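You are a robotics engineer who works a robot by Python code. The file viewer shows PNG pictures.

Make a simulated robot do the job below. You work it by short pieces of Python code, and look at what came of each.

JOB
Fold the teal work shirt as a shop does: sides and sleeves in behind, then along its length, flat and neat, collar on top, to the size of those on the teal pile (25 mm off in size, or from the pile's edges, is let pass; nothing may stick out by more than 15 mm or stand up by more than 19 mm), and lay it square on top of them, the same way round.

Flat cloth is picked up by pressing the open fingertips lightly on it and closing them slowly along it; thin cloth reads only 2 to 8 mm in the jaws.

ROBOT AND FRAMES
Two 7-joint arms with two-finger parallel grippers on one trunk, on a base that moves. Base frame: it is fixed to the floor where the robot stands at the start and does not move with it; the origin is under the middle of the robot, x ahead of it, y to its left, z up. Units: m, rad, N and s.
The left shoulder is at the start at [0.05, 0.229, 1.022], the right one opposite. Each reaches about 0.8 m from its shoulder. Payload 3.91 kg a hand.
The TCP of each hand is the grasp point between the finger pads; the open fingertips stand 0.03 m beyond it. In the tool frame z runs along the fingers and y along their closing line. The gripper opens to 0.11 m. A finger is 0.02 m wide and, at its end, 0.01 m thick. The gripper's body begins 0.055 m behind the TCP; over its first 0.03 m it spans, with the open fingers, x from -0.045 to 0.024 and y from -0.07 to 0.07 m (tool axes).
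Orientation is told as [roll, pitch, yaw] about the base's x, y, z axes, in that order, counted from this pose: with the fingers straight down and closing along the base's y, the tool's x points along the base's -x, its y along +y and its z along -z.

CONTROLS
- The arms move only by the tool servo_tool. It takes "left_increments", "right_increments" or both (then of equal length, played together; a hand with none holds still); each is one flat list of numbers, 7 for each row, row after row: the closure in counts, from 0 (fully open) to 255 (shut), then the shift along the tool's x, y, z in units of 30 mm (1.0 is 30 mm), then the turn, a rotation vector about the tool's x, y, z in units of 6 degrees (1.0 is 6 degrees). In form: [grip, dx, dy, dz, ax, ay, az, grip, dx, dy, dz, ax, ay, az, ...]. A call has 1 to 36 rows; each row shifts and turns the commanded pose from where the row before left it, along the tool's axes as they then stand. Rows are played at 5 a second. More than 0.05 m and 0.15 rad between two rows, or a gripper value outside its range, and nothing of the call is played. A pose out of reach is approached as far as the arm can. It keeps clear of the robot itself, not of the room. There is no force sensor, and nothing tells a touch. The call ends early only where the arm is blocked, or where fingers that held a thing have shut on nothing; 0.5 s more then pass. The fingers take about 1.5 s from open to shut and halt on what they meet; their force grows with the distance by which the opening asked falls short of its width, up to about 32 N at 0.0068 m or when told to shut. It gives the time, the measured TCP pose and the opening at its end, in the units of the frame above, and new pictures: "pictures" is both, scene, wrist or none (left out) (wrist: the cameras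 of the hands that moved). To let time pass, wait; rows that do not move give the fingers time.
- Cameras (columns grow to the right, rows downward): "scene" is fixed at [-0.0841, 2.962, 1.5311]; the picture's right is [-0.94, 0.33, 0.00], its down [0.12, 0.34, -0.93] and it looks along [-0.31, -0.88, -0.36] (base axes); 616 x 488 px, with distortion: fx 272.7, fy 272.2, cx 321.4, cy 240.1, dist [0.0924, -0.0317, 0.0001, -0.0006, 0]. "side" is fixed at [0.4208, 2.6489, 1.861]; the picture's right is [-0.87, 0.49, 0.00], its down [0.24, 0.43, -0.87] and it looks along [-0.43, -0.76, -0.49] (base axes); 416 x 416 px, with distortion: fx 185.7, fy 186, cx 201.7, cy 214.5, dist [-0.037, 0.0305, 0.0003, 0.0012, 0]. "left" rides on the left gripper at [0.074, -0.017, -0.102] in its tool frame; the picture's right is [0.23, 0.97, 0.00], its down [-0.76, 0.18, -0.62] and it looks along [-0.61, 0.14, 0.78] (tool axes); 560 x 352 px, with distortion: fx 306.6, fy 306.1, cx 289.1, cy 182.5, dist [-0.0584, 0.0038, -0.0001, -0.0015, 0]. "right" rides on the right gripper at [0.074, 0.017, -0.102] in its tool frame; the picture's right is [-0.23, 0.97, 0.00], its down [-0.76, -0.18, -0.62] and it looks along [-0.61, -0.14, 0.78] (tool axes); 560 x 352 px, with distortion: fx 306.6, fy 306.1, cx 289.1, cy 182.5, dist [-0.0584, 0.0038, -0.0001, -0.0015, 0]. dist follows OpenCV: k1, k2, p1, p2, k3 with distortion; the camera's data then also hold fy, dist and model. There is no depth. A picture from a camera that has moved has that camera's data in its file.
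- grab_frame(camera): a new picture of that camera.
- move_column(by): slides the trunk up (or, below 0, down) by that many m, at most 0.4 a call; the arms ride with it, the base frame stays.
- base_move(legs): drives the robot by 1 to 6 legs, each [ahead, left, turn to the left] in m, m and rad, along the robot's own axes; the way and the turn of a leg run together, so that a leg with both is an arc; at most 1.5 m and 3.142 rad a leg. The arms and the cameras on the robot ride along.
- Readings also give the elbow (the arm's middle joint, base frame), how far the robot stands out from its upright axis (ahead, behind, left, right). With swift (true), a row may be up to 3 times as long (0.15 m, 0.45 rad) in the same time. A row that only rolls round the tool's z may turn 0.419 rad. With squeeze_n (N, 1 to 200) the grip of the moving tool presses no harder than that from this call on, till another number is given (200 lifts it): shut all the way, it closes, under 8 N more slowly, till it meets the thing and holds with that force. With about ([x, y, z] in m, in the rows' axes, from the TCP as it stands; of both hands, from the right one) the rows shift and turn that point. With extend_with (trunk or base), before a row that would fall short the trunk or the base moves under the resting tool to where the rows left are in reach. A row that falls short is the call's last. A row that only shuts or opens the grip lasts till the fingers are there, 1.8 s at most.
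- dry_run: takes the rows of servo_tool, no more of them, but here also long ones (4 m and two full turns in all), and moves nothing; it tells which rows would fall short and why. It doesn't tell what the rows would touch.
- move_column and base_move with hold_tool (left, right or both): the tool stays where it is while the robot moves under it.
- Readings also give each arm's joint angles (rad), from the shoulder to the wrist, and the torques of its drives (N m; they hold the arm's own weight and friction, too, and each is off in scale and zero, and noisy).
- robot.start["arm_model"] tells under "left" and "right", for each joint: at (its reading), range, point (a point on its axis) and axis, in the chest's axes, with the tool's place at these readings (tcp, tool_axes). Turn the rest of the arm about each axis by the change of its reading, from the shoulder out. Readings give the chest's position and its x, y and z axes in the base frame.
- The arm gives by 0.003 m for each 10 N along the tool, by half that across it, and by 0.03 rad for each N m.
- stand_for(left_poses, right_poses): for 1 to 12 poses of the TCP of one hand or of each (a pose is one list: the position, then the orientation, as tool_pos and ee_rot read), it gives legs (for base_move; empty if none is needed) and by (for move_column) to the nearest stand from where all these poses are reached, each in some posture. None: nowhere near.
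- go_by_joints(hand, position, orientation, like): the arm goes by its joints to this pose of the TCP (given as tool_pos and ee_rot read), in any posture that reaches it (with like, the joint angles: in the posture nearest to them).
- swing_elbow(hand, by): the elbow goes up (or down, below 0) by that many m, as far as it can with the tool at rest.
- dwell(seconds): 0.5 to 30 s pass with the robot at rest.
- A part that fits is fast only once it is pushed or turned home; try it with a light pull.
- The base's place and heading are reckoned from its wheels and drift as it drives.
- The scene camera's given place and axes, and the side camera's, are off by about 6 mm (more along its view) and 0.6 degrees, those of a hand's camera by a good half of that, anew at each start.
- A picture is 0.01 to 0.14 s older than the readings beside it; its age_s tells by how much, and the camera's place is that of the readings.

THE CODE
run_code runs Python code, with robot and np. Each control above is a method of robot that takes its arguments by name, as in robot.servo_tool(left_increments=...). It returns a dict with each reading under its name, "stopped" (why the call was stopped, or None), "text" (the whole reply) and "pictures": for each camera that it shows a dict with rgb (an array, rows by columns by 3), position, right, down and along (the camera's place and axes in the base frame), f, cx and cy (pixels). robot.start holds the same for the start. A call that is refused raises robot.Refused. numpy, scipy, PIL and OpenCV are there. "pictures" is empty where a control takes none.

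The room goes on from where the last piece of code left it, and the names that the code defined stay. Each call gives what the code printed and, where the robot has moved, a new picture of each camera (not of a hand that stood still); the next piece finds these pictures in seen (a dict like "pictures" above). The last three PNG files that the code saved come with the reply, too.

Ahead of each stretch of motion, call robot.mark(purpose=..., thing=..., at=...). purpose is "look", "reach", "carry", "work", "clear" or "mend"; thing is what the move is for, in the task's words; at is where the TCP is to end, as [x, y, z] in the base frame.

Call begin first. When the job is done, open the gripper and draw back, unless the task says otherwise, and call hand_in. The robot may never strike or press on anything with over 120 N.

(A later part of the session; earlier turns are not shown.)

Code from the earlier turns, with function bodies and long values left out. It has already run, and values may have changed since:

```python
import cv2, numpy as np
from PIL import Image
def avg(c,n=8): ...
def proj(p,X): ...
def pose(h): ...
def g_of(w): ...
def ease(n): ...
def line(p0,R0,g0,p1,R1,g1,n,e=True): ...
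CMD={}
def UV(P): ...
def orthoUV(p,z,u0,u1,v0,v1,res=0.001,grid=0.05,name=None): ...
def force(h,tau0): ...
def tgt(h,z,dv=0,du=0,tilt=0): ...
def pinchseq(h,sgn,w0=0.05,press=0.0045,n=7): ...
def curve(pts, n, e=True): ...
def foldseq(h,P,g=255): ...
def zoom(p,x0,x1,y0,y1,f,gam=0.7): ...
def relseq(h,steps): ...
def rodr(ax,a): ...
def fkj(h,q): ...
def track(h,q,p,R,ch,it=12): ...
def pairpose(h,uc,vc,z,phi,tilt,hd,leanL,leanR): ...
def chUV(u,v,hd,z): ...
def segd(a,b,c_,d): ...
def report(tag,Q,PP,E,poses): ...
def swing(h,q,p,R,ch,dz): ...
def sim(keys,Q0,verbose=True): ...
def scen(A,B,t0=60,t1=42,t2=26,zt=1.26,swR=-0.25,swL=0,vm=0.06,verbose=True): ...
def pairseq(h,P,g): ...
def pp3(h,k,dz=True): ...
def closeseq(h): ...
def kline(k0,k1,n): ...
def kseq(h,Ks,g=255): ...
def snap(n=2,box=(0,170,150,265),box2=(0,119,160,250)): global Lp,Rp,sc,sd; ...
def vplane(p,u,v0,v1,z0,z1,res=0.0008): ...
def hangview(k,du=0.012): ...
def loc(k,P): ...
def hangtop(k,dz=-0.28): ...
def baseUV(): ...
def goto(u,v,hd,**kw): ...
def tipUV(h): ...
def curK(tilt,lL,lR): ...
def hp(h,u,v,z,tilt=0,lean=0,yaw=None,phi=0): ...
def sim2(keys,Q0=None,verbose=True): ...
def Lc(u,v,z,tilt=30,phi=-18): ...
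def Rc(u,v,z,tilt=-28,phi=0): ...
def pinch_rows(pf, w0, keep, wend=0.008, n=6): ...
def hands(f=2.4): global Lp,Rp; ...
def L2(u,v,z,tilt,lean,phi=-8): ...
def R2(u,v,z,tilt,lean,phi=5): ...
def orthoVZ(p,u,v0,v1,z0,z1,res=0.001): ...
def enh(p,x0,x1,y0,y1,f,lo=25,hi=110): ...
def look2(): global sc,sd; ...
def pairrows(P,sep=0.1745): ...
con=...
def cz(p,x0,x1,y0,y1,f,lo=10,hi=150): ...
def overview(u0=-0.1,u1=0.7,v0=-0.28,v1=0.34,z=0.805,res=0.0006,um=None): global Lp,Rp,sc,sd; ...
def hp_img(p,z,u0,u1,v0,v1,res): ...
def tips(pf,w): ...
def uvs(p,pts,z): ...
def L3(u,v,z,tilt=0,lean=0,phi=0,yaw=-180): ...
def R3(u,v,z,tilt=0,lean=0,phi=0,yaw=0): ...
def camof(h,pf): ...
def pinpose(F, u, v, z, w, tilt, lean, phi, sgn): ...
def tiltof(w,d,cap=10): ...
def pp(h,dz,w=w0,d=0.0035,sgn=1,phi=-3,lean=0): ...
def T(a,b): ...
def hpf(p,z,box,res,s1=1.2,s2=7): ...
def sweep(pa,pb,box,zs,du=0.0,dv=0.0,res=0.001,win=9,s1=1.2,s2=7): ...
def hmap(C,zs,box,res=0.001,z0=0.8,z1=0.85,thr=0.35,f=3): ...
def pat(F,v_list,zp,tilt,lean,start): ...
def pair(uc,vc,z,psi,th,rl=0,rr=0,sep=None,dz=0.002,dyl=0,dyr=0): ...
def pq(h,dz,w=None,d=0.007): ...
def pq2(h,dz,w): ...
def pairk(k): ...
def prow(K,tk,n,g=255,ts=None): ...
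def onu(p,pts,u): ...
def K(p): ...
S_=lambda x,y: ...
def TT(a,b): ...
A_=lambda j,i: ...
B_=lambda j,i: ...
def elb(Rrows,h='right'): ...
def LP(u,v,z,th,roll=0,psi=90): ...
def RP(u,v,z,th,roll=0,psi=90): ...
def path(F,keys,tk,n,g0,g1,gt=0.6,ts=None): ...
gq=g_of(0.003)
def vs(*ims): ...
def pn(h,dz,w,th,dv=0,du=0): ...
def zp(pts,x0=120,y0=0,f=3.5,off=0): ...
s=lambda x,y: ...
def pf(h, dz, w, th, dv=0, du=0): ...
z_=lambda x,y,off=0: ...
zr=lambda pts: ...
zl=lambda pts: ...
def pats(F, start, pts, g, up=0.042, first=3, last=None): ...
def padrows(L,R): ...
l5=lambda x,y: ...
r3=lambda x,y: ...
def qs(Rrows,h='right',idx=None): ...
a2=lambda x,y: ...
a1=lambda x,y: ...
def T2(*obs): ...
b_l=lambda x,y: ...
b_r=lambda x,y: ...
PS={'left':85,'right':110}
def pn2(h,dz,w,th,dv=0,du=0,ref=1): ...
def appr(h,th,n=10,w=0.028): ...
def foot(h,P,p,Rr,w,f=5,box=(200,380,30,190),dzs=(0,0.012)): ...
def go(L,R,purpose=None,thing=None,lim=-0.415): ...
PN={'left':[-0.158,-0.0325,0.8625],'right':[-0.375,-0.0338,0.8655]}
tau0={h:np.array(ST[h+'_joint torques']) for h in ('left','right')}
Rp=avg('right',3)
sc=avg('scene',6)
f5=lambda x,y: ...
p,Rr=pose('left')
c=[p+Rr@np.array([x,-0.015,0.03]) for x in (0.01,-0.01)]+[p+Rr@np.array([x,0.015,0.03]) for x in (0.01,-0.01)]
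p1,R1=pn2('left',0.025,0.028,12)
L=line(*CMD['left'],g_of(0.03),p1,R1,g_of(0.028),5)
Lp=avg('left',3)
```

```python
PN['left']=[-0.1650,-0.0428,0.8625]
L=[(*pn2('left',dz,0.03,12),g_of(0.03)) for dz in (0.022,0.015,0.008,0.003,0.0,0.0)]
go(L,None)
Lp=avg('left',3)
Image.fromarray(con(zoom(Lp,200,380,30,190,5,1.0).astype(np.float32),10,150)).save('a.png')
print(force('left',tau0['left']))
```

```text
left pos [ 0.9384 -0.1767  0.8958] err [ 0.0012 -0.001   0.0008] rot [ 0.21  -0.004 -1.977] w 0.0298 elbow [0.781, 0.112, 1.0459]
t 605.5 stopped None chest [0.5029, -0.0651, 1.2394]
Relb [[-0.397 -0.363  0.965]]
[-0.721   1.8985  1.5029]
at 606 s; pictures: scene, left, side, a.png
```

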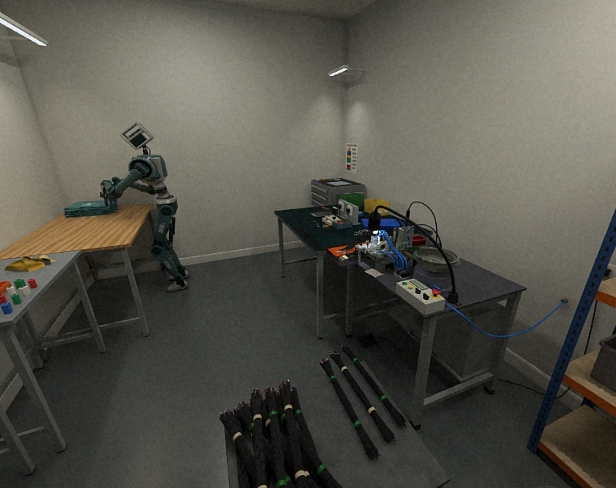

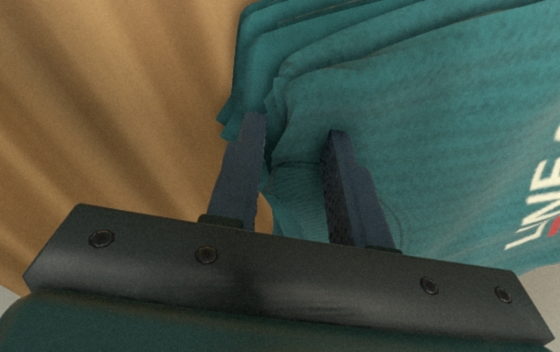

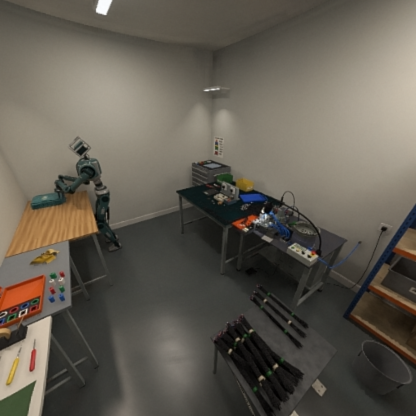

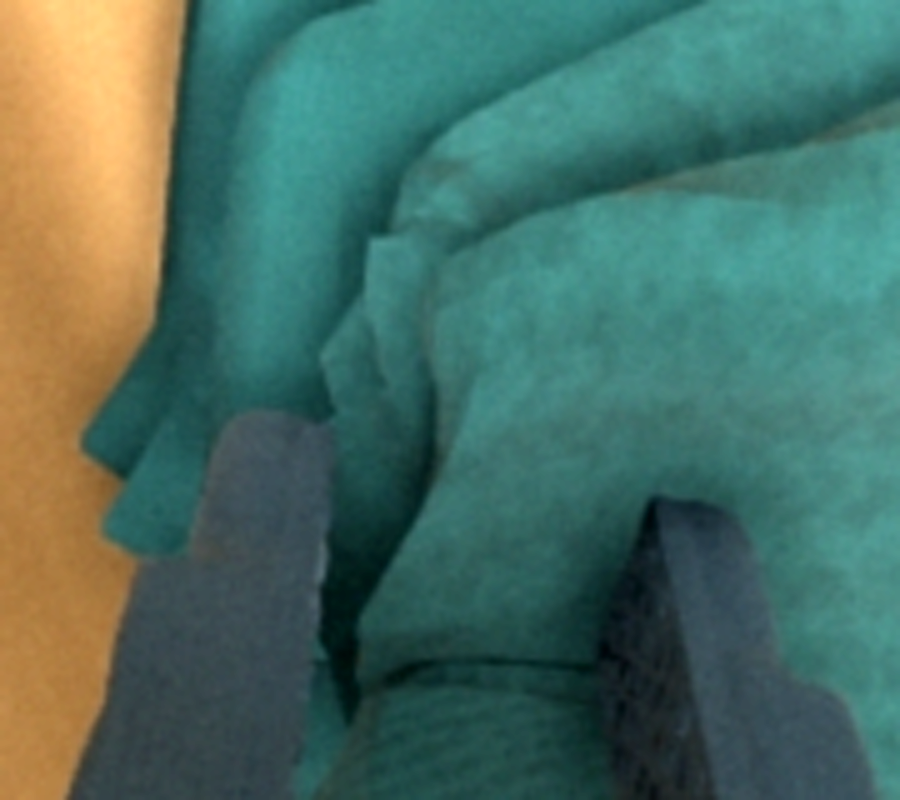

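```python
ws=np.linspace(0.03,0.005,8)[1:]
L=[(*pn2('left',0.0,w,12),g_of(w)) for w in ws]+[(*pn2('left',0.001,0.003,12),255)]*2
go(L,None)
Lp=avg('left',3);Rp=avg('right',3)
Image.fromarray(np.vstack([zoom(p,0,560,0,290,2.4,0.8) for p in (Lp,Rp)])).save('b.png')
print(force('left',tau0['left']))
```

```text
left pos [ 0.9258 -0.1709  0.8945] err [ 0.0007 -0.0005  0.0013] rot [ 0.218 -0.005 -1.978] w 0.0031 elbow [0.7771, 0.122, 1.039]
t 607.8 stopped None chest [0.5029, -0.0652, 1.2394]
Relb [[-0.397 -0.363  0.965]]
[0.2581 0.9562 3.8609]
at 612 s; pictures: scene, left, side, b.png
```

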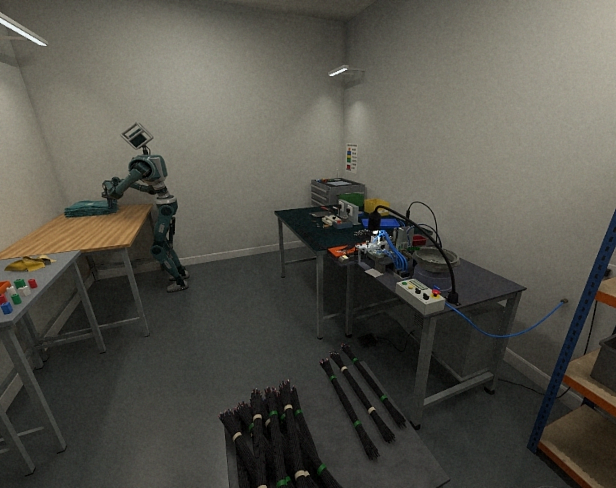

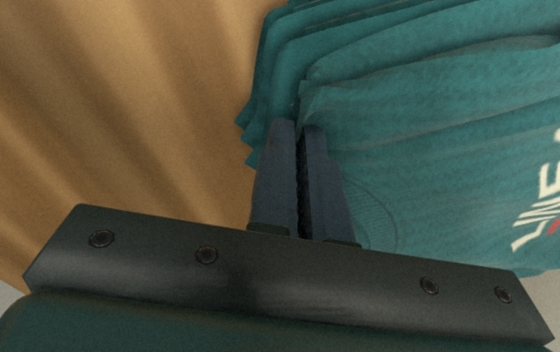

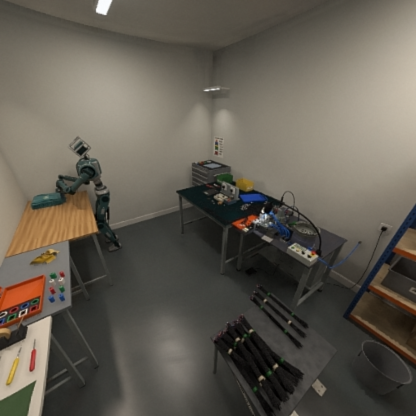

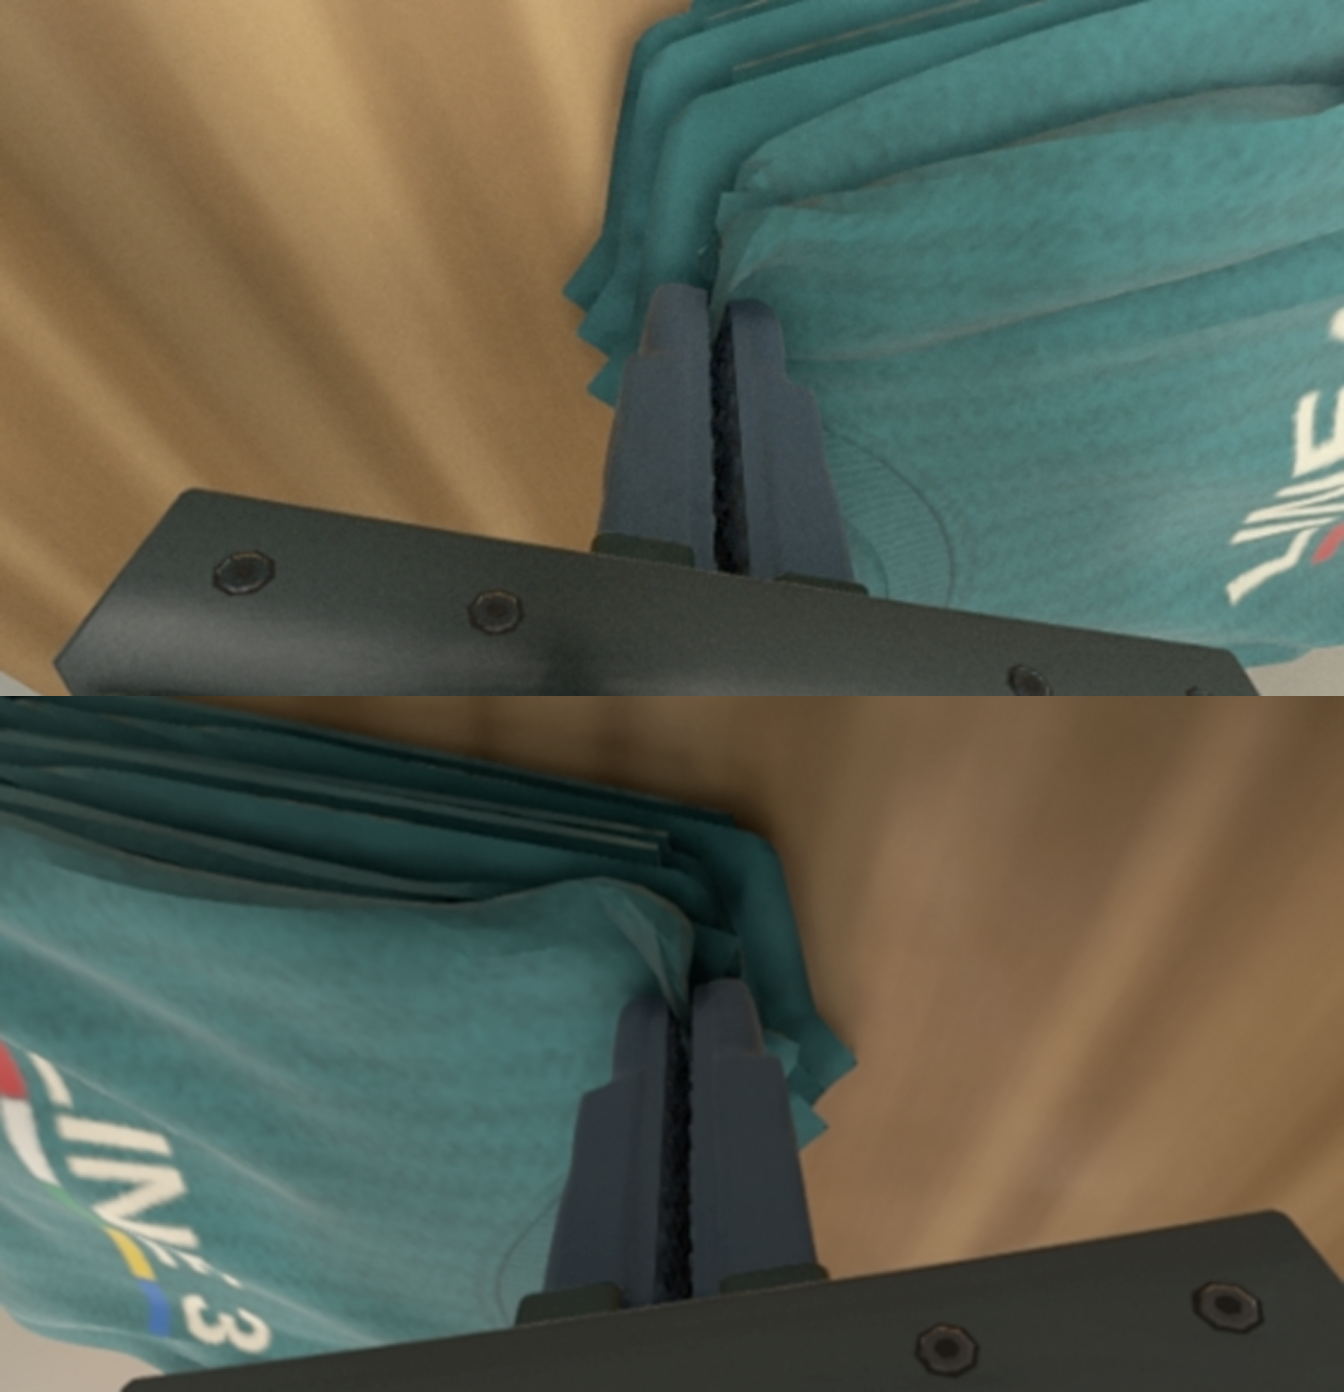

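```python
sc=avg('scene',8)
Image.fromarray(cz(sc,45,125,175,222,15,10,130)).save('c.png')
print('L top',TT(z_(1230,597),z_(88,1040,696)) if 0 else '', uvs(Lp,[z_(1230,597)],0.881), 'blue',uvs(Rp,[z_(160,1335,696)],0.888),uvs(Rp,[z_(160,1335,696)],0.893),'red/white',uvs(Rp,[z_(15,1098,696)],0.883))
print('seam',TT(z_(952,570),z_(497,1290,696)))
print('left edge',uvs(Lp,[z_(*p) for p in [(735,215),(880,185),(1100,115),(1300,85)]],0.878),uvs(Lp,[z_(*p) for p in [(750,155),(900,75),(1100,15)]],0.865))
print('right edge',uvs(Rp,[z_(x,y,696) for x,y in [(600,880),(450,903),(200,880),(20,830)]],0.88),uvs(Rp,[z_(x,y,696) for x,y in [(450,883),(200,840),(20,790)]],0.866))
```

```text
L top  [[-0.339, 0.119]] blue [[-0.17, 0.175]] [[-0.184, 0.164]] red/white [[-0.3, 0.173]]
seam ([-0.2695, 0.0141, 0.8768], [4.1, 0.5, 3.9, -0.5])
left edge [[-0.139, -0.03], [-0.142, -0.005], [-0.141, 0.036], [-0.147, 0.078]] [[-0.136, -0.023], [-0.13, 0.005], [-0.13, 0.044]]
right edge [[-0.407, -0.014], [-0.396, 0.014], [-0.389, 0.071], [-0.391, 0.117]] [[-0.392, 0.023], [-0.39, 0.083], [-0.393, 0.132]]
at 615 s; pictures: c.png
```

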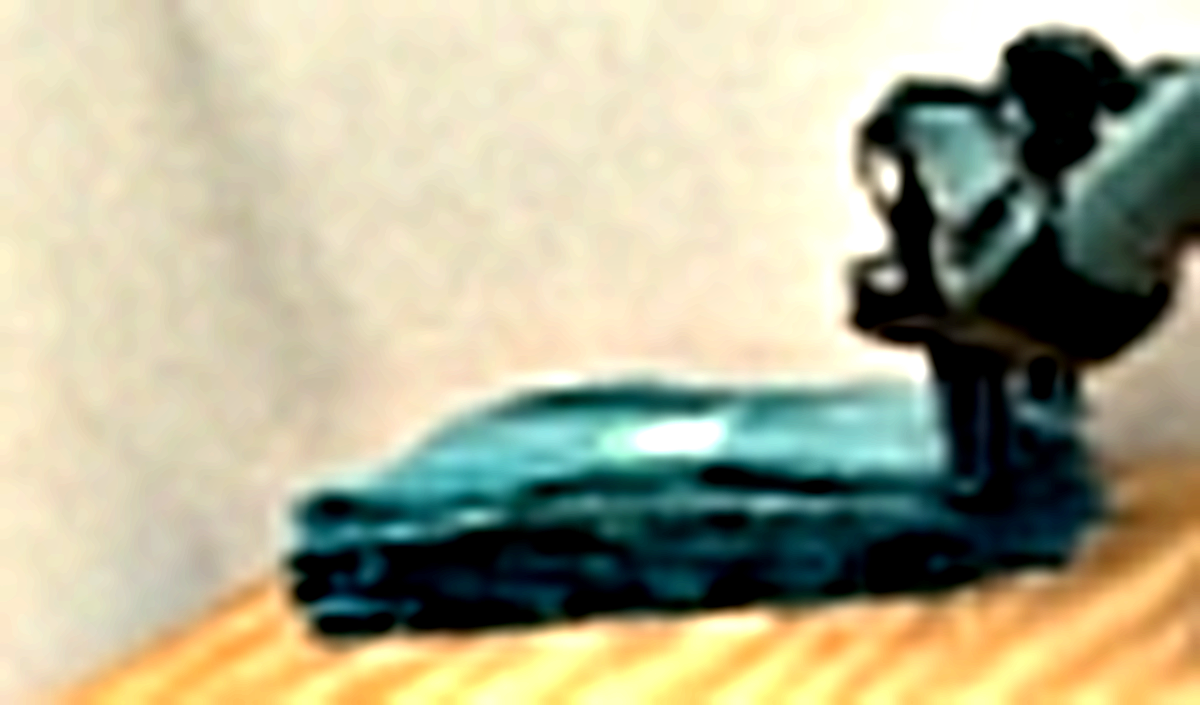

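```python
TP={'left':12,'right':15}
rows={}
for h in ('left','right'):
    th=TP[h]; du=0.009 if h=='left' else 0.010; dv=0.004
    r=[(*pn2(h,dz,0.003,th+(2 if h=='right' else 0)*min(1,t*2),dv=dv*t,du=du*t),255) for dz,t in [(0.006,0.05),(0.012,0.3),(0.014,0.65),(0.012,0.95),(0.008,1.0)]]
    th+= (2 if h=='right' else 0)
    for i,w in enumerate([0.008,0.014,0.020,0.026,0.030]):
        r.append((*pn2(h,0.008+0.0018*(i+1),w,th,dv=dv-0.0004*(i+1),du=du,ref=-1),g_of(w)))
    r.append(r[-1]); rows[h]=r
go(rows['left'],rows['right'],'work','teal work shirt: set the shoulders over the hem',lim=-0.42)
Lp=avg('left',3);Rp=avg('right',3);sc=avg('scene',6)
Image.fromarray(np.vstack([zoom(p,0,560,0,290,2.4,0.8) for p in (Lp,Rp)])).save('b.png')
Image.fromarray(cz(sc,45,125,175,222,15,10,130)).save('c.png')
```

```text
elbow min u -0.398 min z 0.963 last [-0.397 -0.376  0.963] margin 0.22
left pos [ 0.9146 -0.1565  0.9067] err [ 0.0001 -0.0004  0.0004] rot [ 0.209 -0.005 -1.978] w 0.0304 elbow [0.777, 0.137, 1.036]
right pos [ 0.9356 -0.379   0.9087] err [0.0013 0.0004 0.001 ] rot [-0.3    0.     1.982] w 0.0305 elbow [0.6119, -0.4261, 0.9639]
t 617.5 stopped None chest [0.5029, -0.0653, 1.2394]
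Relb [[-0.399 -0.376  0.964]]
at 618 s; pictures: scene, right, left, side, b.png, c.png
```

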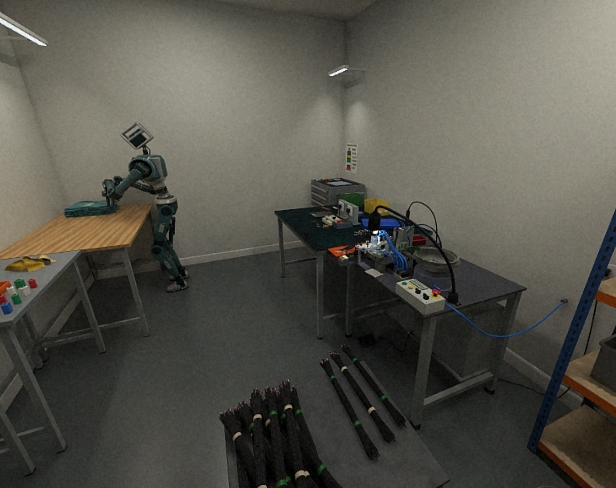

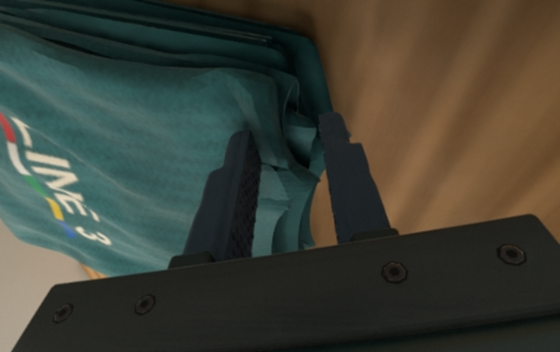

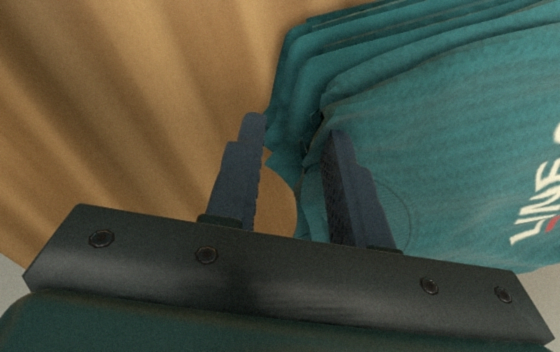

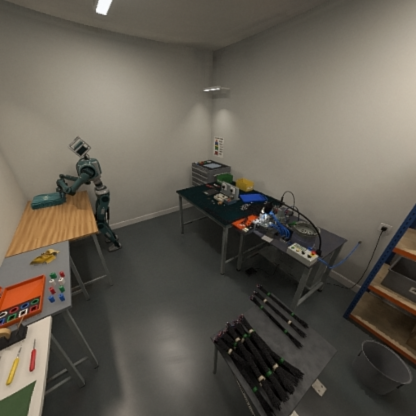

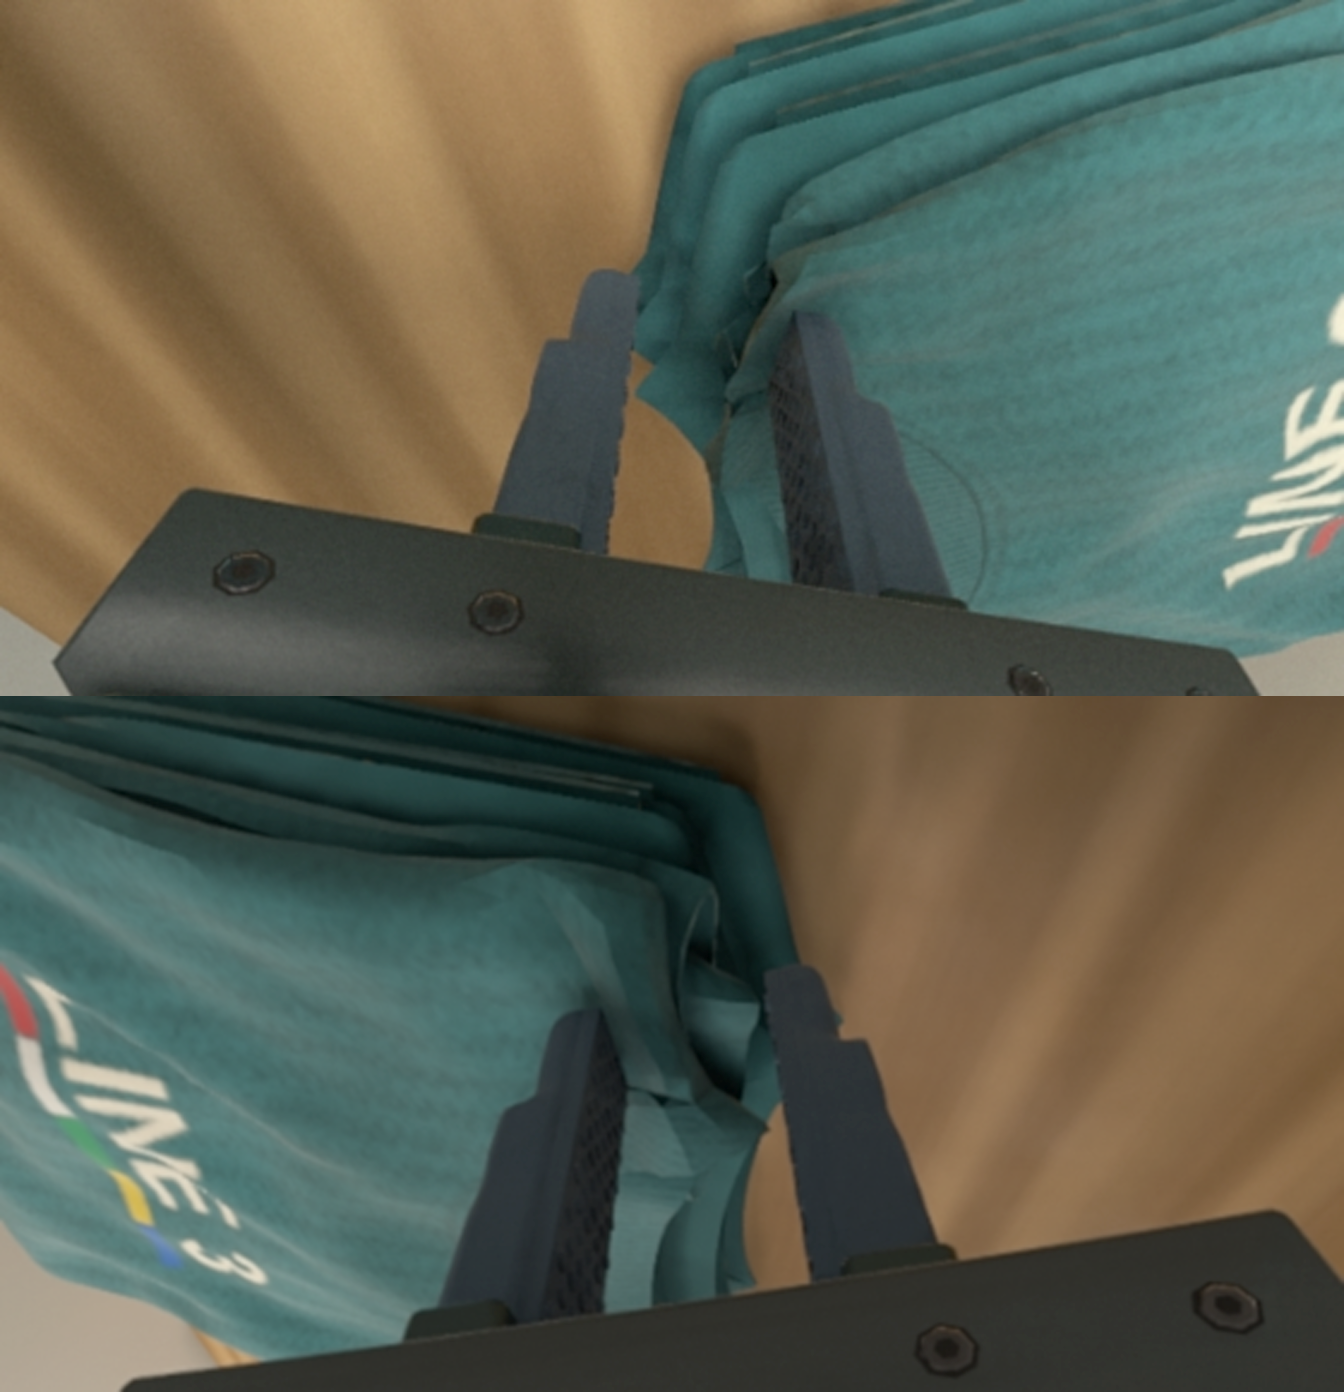

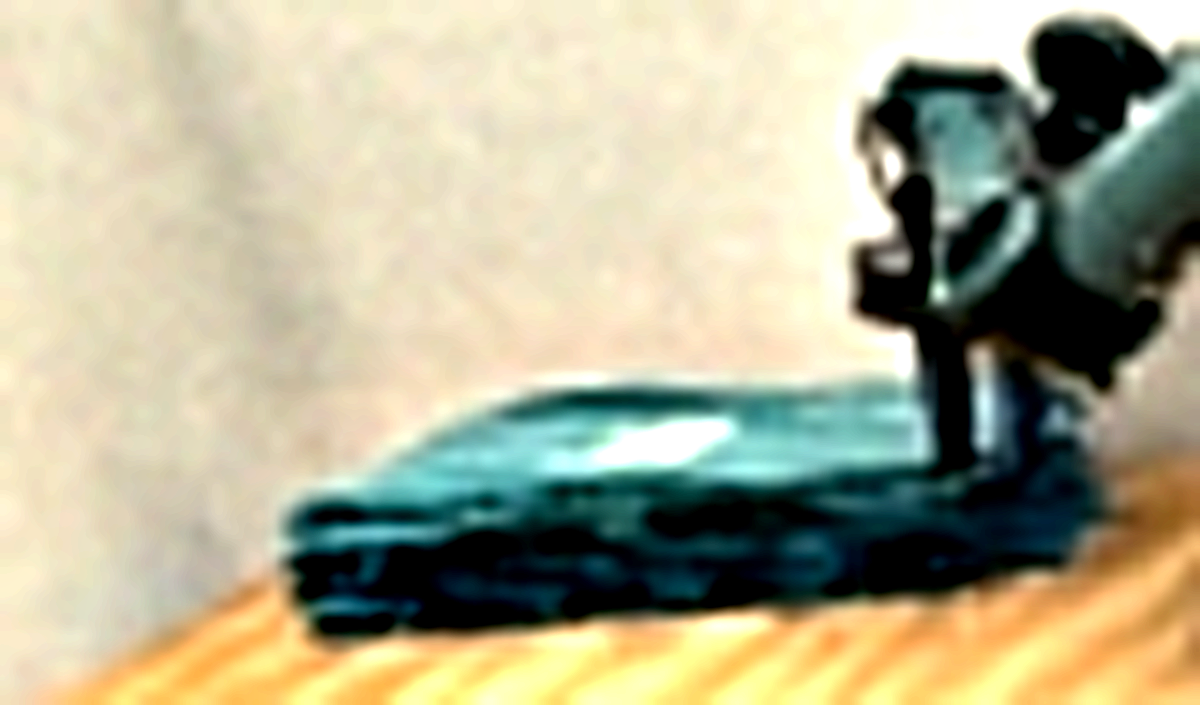

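```python
tl=tipUV('left');tr=tipUV('right');print(tl,tr)
L=path(LP,[[tl[0],tl[1],tl[2],12,0,63],[tl[0],tl[1],tl[2]+0.035,16,0,68],[-0.15,0.0,0.995,36,-3,90]],[0,0.3,1],9,g_of(0.03),0)
R=path(RP,[[tr[0],tr[1],tr[2],17,0,110],[tr[0]+0.003,tr[1]+0.002,tr[2]+0.035,23,0,103],[-0.368,0.01,0.995,36,0,90]],[0,0.3,1],9,g_of(0.03),0)
go(L,R,'clear','teal work shirt',lim=-0.418)
Rp=avg('right',4);Lp=avg('left',4);sc=avg('scene',6)
V3={'L':Lp,'R':Rp}
Image.fromarray(np.vstack([zoom(p,0,560,0,290,2.4,0.8) for p in (Lp,Rp)])).save('a.png')
box=(-0.42,-0.10,-0.08,0.32)
Image.fromarray(np.hstack([con(orthoUV(p,0.877,*box,res=0.0005,grid=0.05).astype(np.float32),20,170) for p in (Lp,Rp)])).save('b.png')
```

```text
[-0.1512 -0.0512  0.8774] [-0.3686 -0.0412  0.88  ]
elbow min u -0.397 min z 0.957 last [-0.375 -0.334  0.962] margin 0.21
left pos [ 0.9539 -0.1541  1.0201] err [0.0003 0.0001 0.0009] rot [ 0.632 -0.049 -1.539] w 0.1099 elbow [0.7951, 0.1249, 1.0609]
right pos [ 0.9781 -0.373   1.0209] err [ 0.0009 -0.0002  0.0016] rot [-0.632  0.002  1.63 ] w 0.11 elbow [0.6531, -0.399, 0.962]
t 619.9 stopped None chest [0.503, -0.0653, 1.2392]
Relb [[-0.374 -0.333  0.962]]
at 620 s; pictures: scene, right, left, side, a.png, b.png
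```

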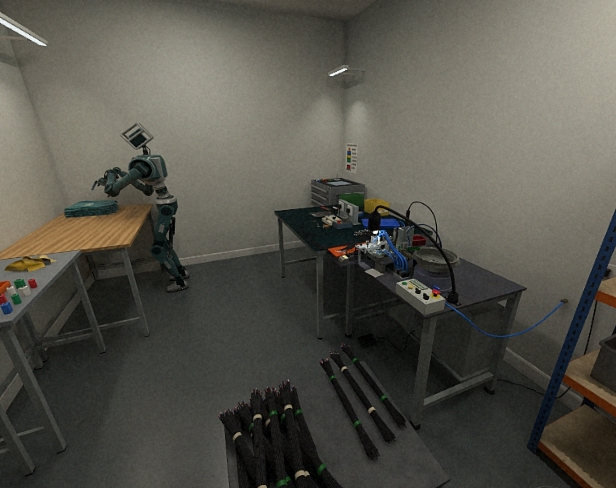

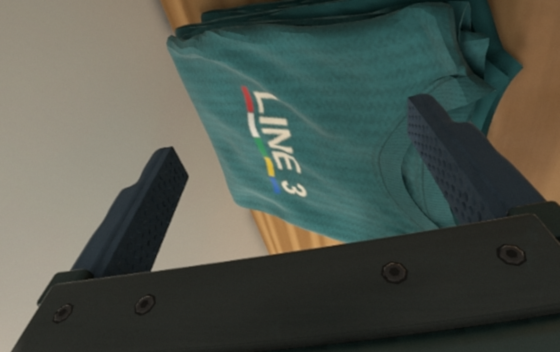

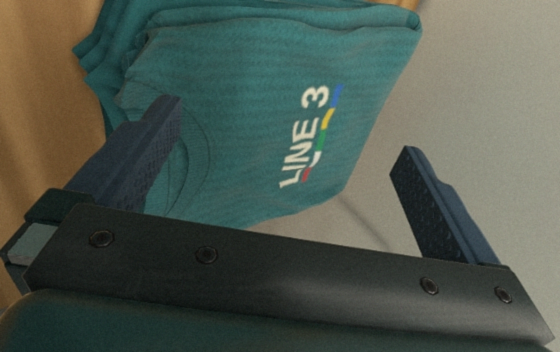

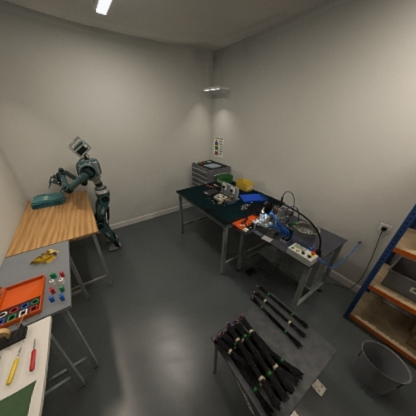

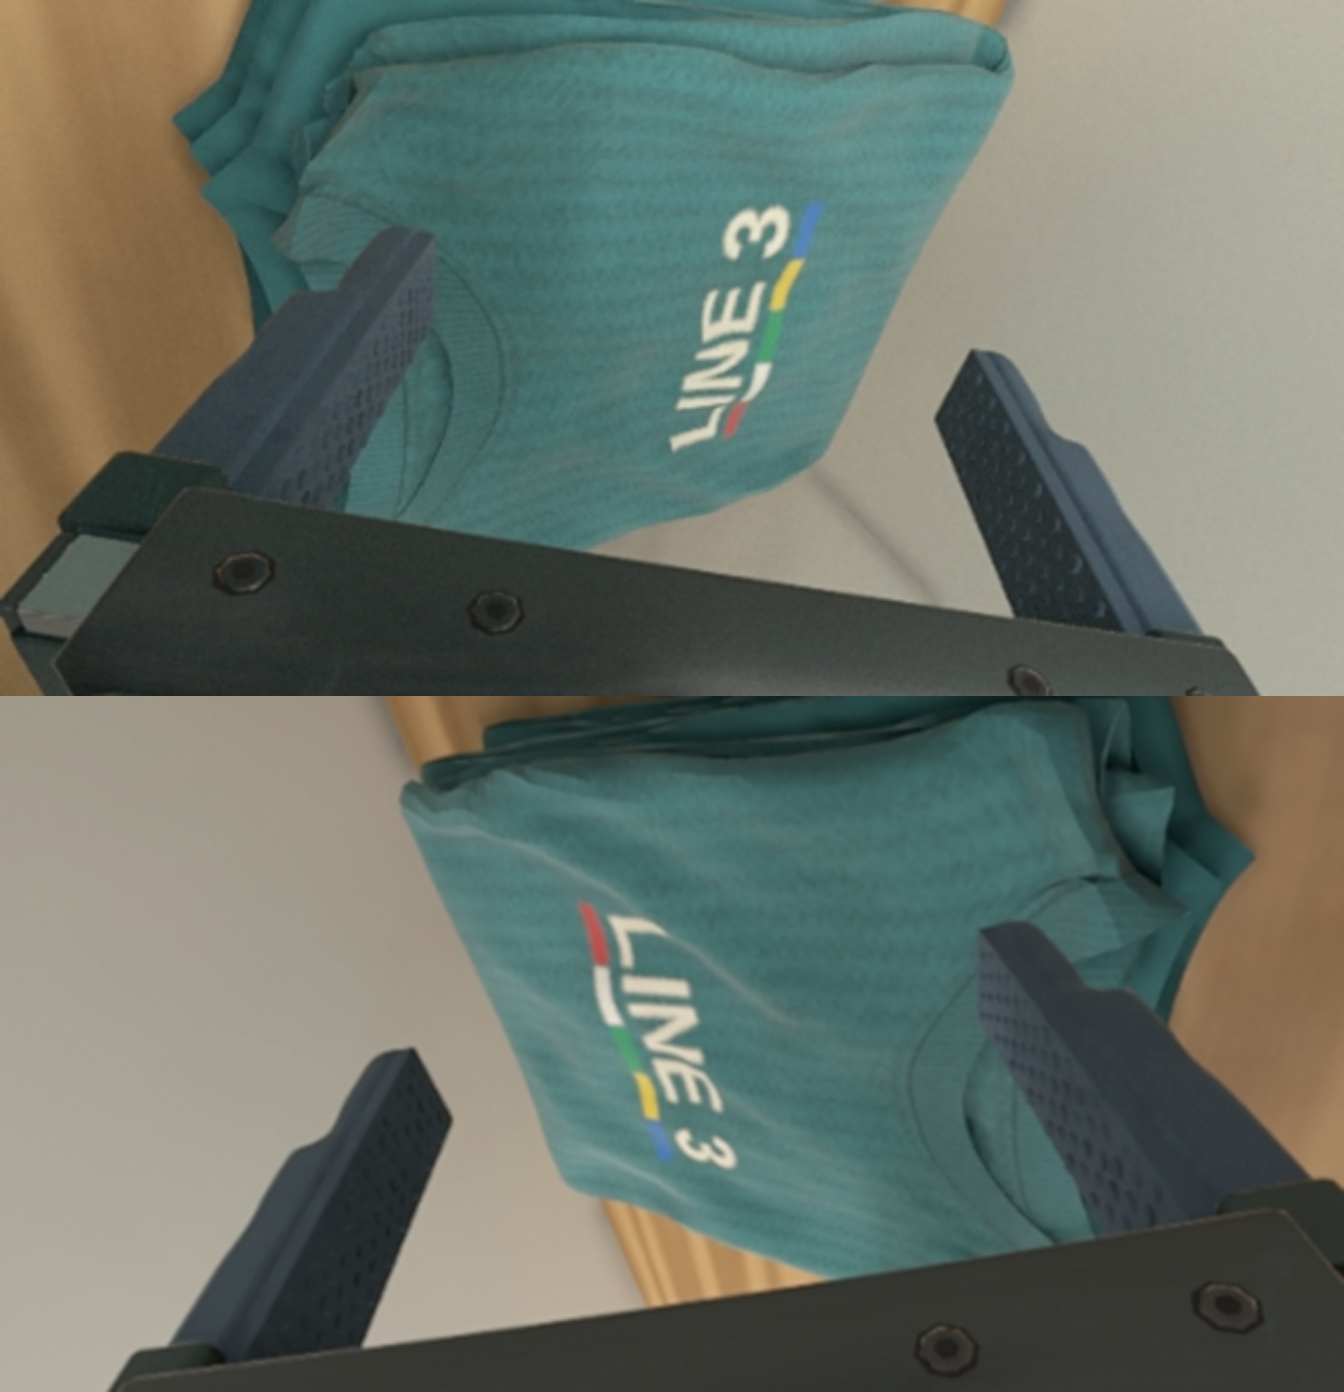

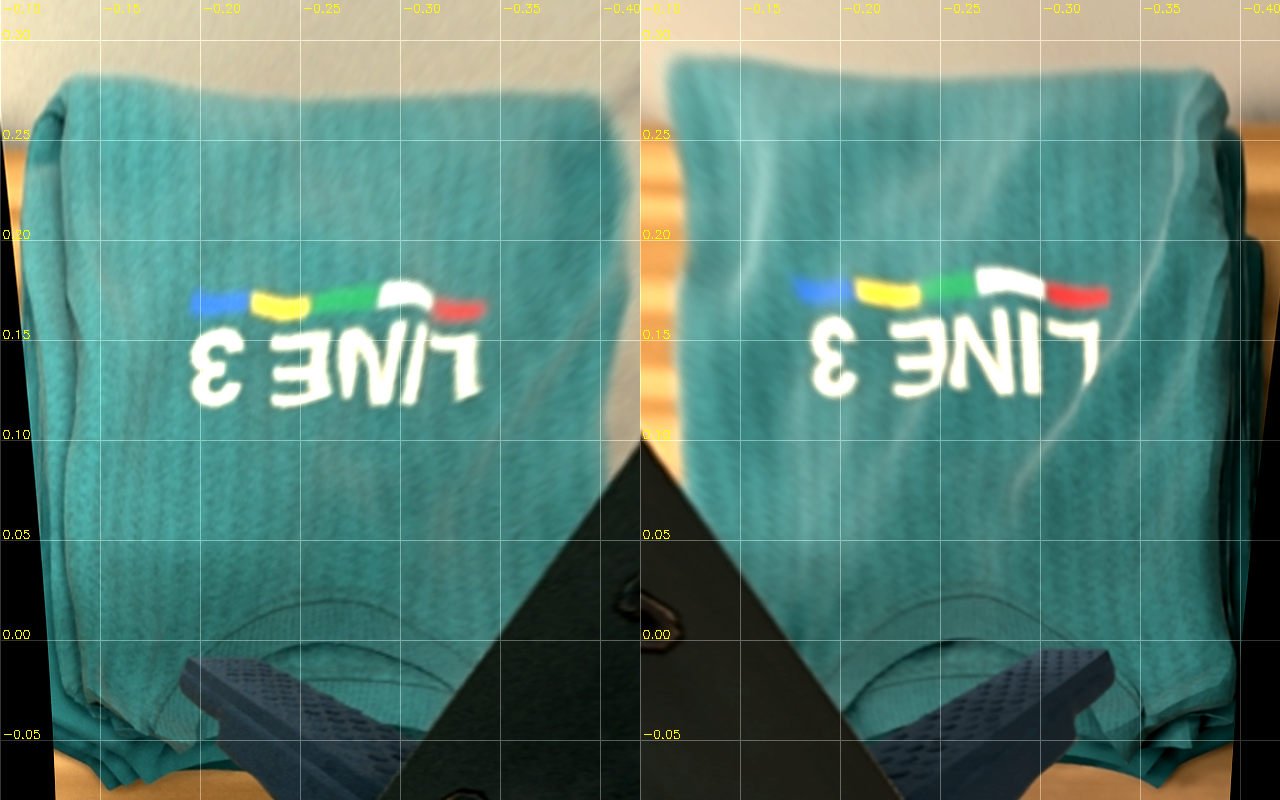

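```python
for n,a,b in [('far L',(1012,72),(567,1187)),('far R',(826,452),(402,800)),('red end',(729,436),(585,903)),('blue end',(816,204),(665,1159)),('L top',(672,449),(664,932)),('yellow/green',(777,311),(641,1073)),('white/green',(764,364),(616,1025)),('seam',(503,370),(909,1080)),('collar in',(454,390),(965,1100))]:
    print(n,TT(z_(*a),z_(*b,696)))
A=con(zoom(Lp,60,220,0,130,5,1.0).astype(np.float32),30,170)
B=con(zoom(Rp,385,535,0,130,5,1.0).astype(np.float32),10,130)
Image.fromarray(np.hstack([A,B])).save('b.png')
```

```text
far L ([-0.13, 0.2697, 0.8851], [2.7, 1.0, 1.8, -0.9])
far R ([-0.3875, 0.2668, 0.8831], [0.9, 0.4, 1.3, -0.5])
red end ([-0.3376, 0.1626, 0.8823], [1.3, 0.5, 1.6, -0.5])
blue end ([-0.1917, 0.1608, 0.8864], [2.2, 0.8, 1.8, -0.6])
L top ([-0.3285, 0.1175, 0.8859], [1.4, 0.4, 1.7, -0.5])
yellow/green ([-0.2488, 0.1599, 0.8855], [1.1, 0.4, 1.0, -0.4])
white/green ([-0.2795, 0.1609, 0.8893], [1.4, 0.5, 1.5, -0.5])
seam ([-0.2636, 0.0244, 0.8701], [1.1, 0.1, 1.2, -0.1])
collar in ([-0.2633, 0.0005, 0.8755], [0.4, 0.0, 0.4, -0.0])
at 620 s; pictures: b.png
```

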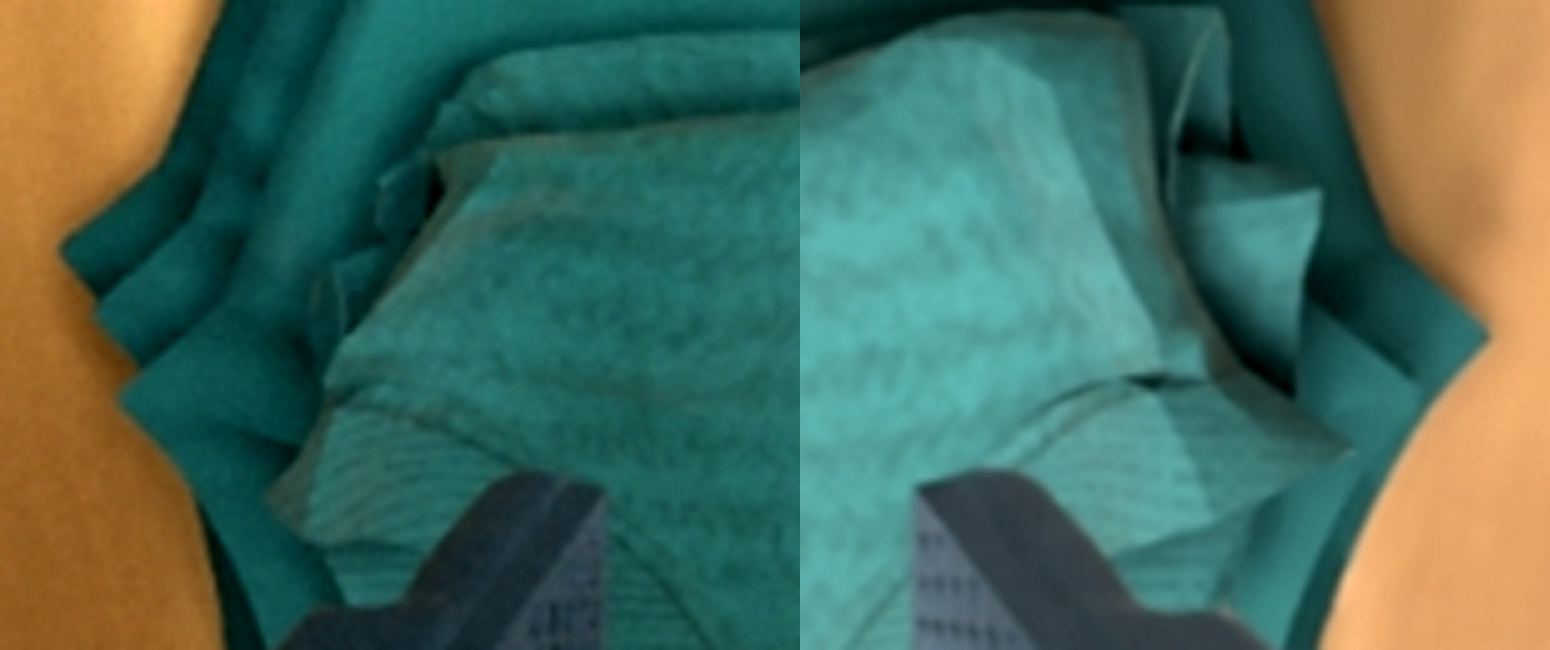

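```python
def keys(F,ks,g): return [(*F(*k),g) for k in ks]
def lerp(a,b,n,e=True):
    a=np.array(a,float);b=np.array(b,float); return [a+(b-a)*t for t in (ease(n) if e else np.arange(1,n+1)/n)]
kR=lerp([-0.368,0.01,0.995,36,0,90],[-0.371,0.008,0.90,22,0,98],7)
kR+=[[-0.371,0.006,0.885,22,0,98],[-0.371,0.002,0.876,22,0,98],[-0.372,-0.005,0.874,22,0,98],[-0.374,-0.012,0.8735,22,0,98],[-0.375,-0.019,0.873,22,0,98],[-0.376,-0.025,0.872,22,0,98],[-0.376,-0.026,0.866,22,0,98],[-0.376,-0.026,0.866,22,0,98]]
kR+=[[-0.376,-0.026,0.888,22,0,98],[-0.366,-0.026,0.908,22,0,96],[-0.345,-0.028,0.908,22,0,94],[-0.34,-0.03,0.888,22,0,92],[-0.34,-0.034,0.874,22,0,92],[-0.34,-0.036,0.866,22,0,92],[-0.34,-0.036,0.866,22,0,92],[-0.34,-0.036,0.888,22,0,92],[-0.35,-0.02,0.915,24,0,90],[-0.372,0.02,0.925,27,0,90]]
R=keys(RP,kR,gq)
L=pats(LP,[-0.15,0.0,0.995,36,-3,90],[[-0.183,-0.032,0.866,20,-4,90],[-0.152,-0.014,0.866,22,-6,90]],gq,first=8,up=0.044,last=([-0.15,0.025,0.922,28,-8,90],3))
for i in range(7):
    L[i]=(L[i][0],L[i][1],gq*min(1,(i+1)/7)); R[i]=(R[i][0],R[i][1],gq*min(1,(i+1)/7))
L,R=padrows(L,R); print(len(L))
go(L,R,'work','teal work shirt: smooth the shoulders flat',lim=-0.418)
Rp=avg('right',3);Lp=avg('left',3)
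Image.fromarray(np.vstack([zoom(p,0,560,0,290,2.4,0.8) for p in (Lp,Rp)])).save('a.png')
```

```text
25
elbow min u -0.384 min z 0.945 last [-0.372 -0.334  0.961] margin 0.20
left pos [ 0.982  -0.1499  0.9492] err [-0.0001 -0.      0.001 ] rot [ 0.494 -0.129 -1.567] w 0.0025 elbow [0.7822, 0.1411, 1.0411]
right pos [ 0.9924 -0.3762  0.9532] err [ 0.001  -0.0003  0.0015] rot [-0.475 -0.003  1.635] w 0.0031 elbow [0.6519, -0.397, 0.9621]
t 625.4 stopped None chest [0.5029, -0.0653, 1.2396]
Relb [[-0.372 -0.334  0.962]]
at 625 s; pictures: scene, right, left, side, a.png
```

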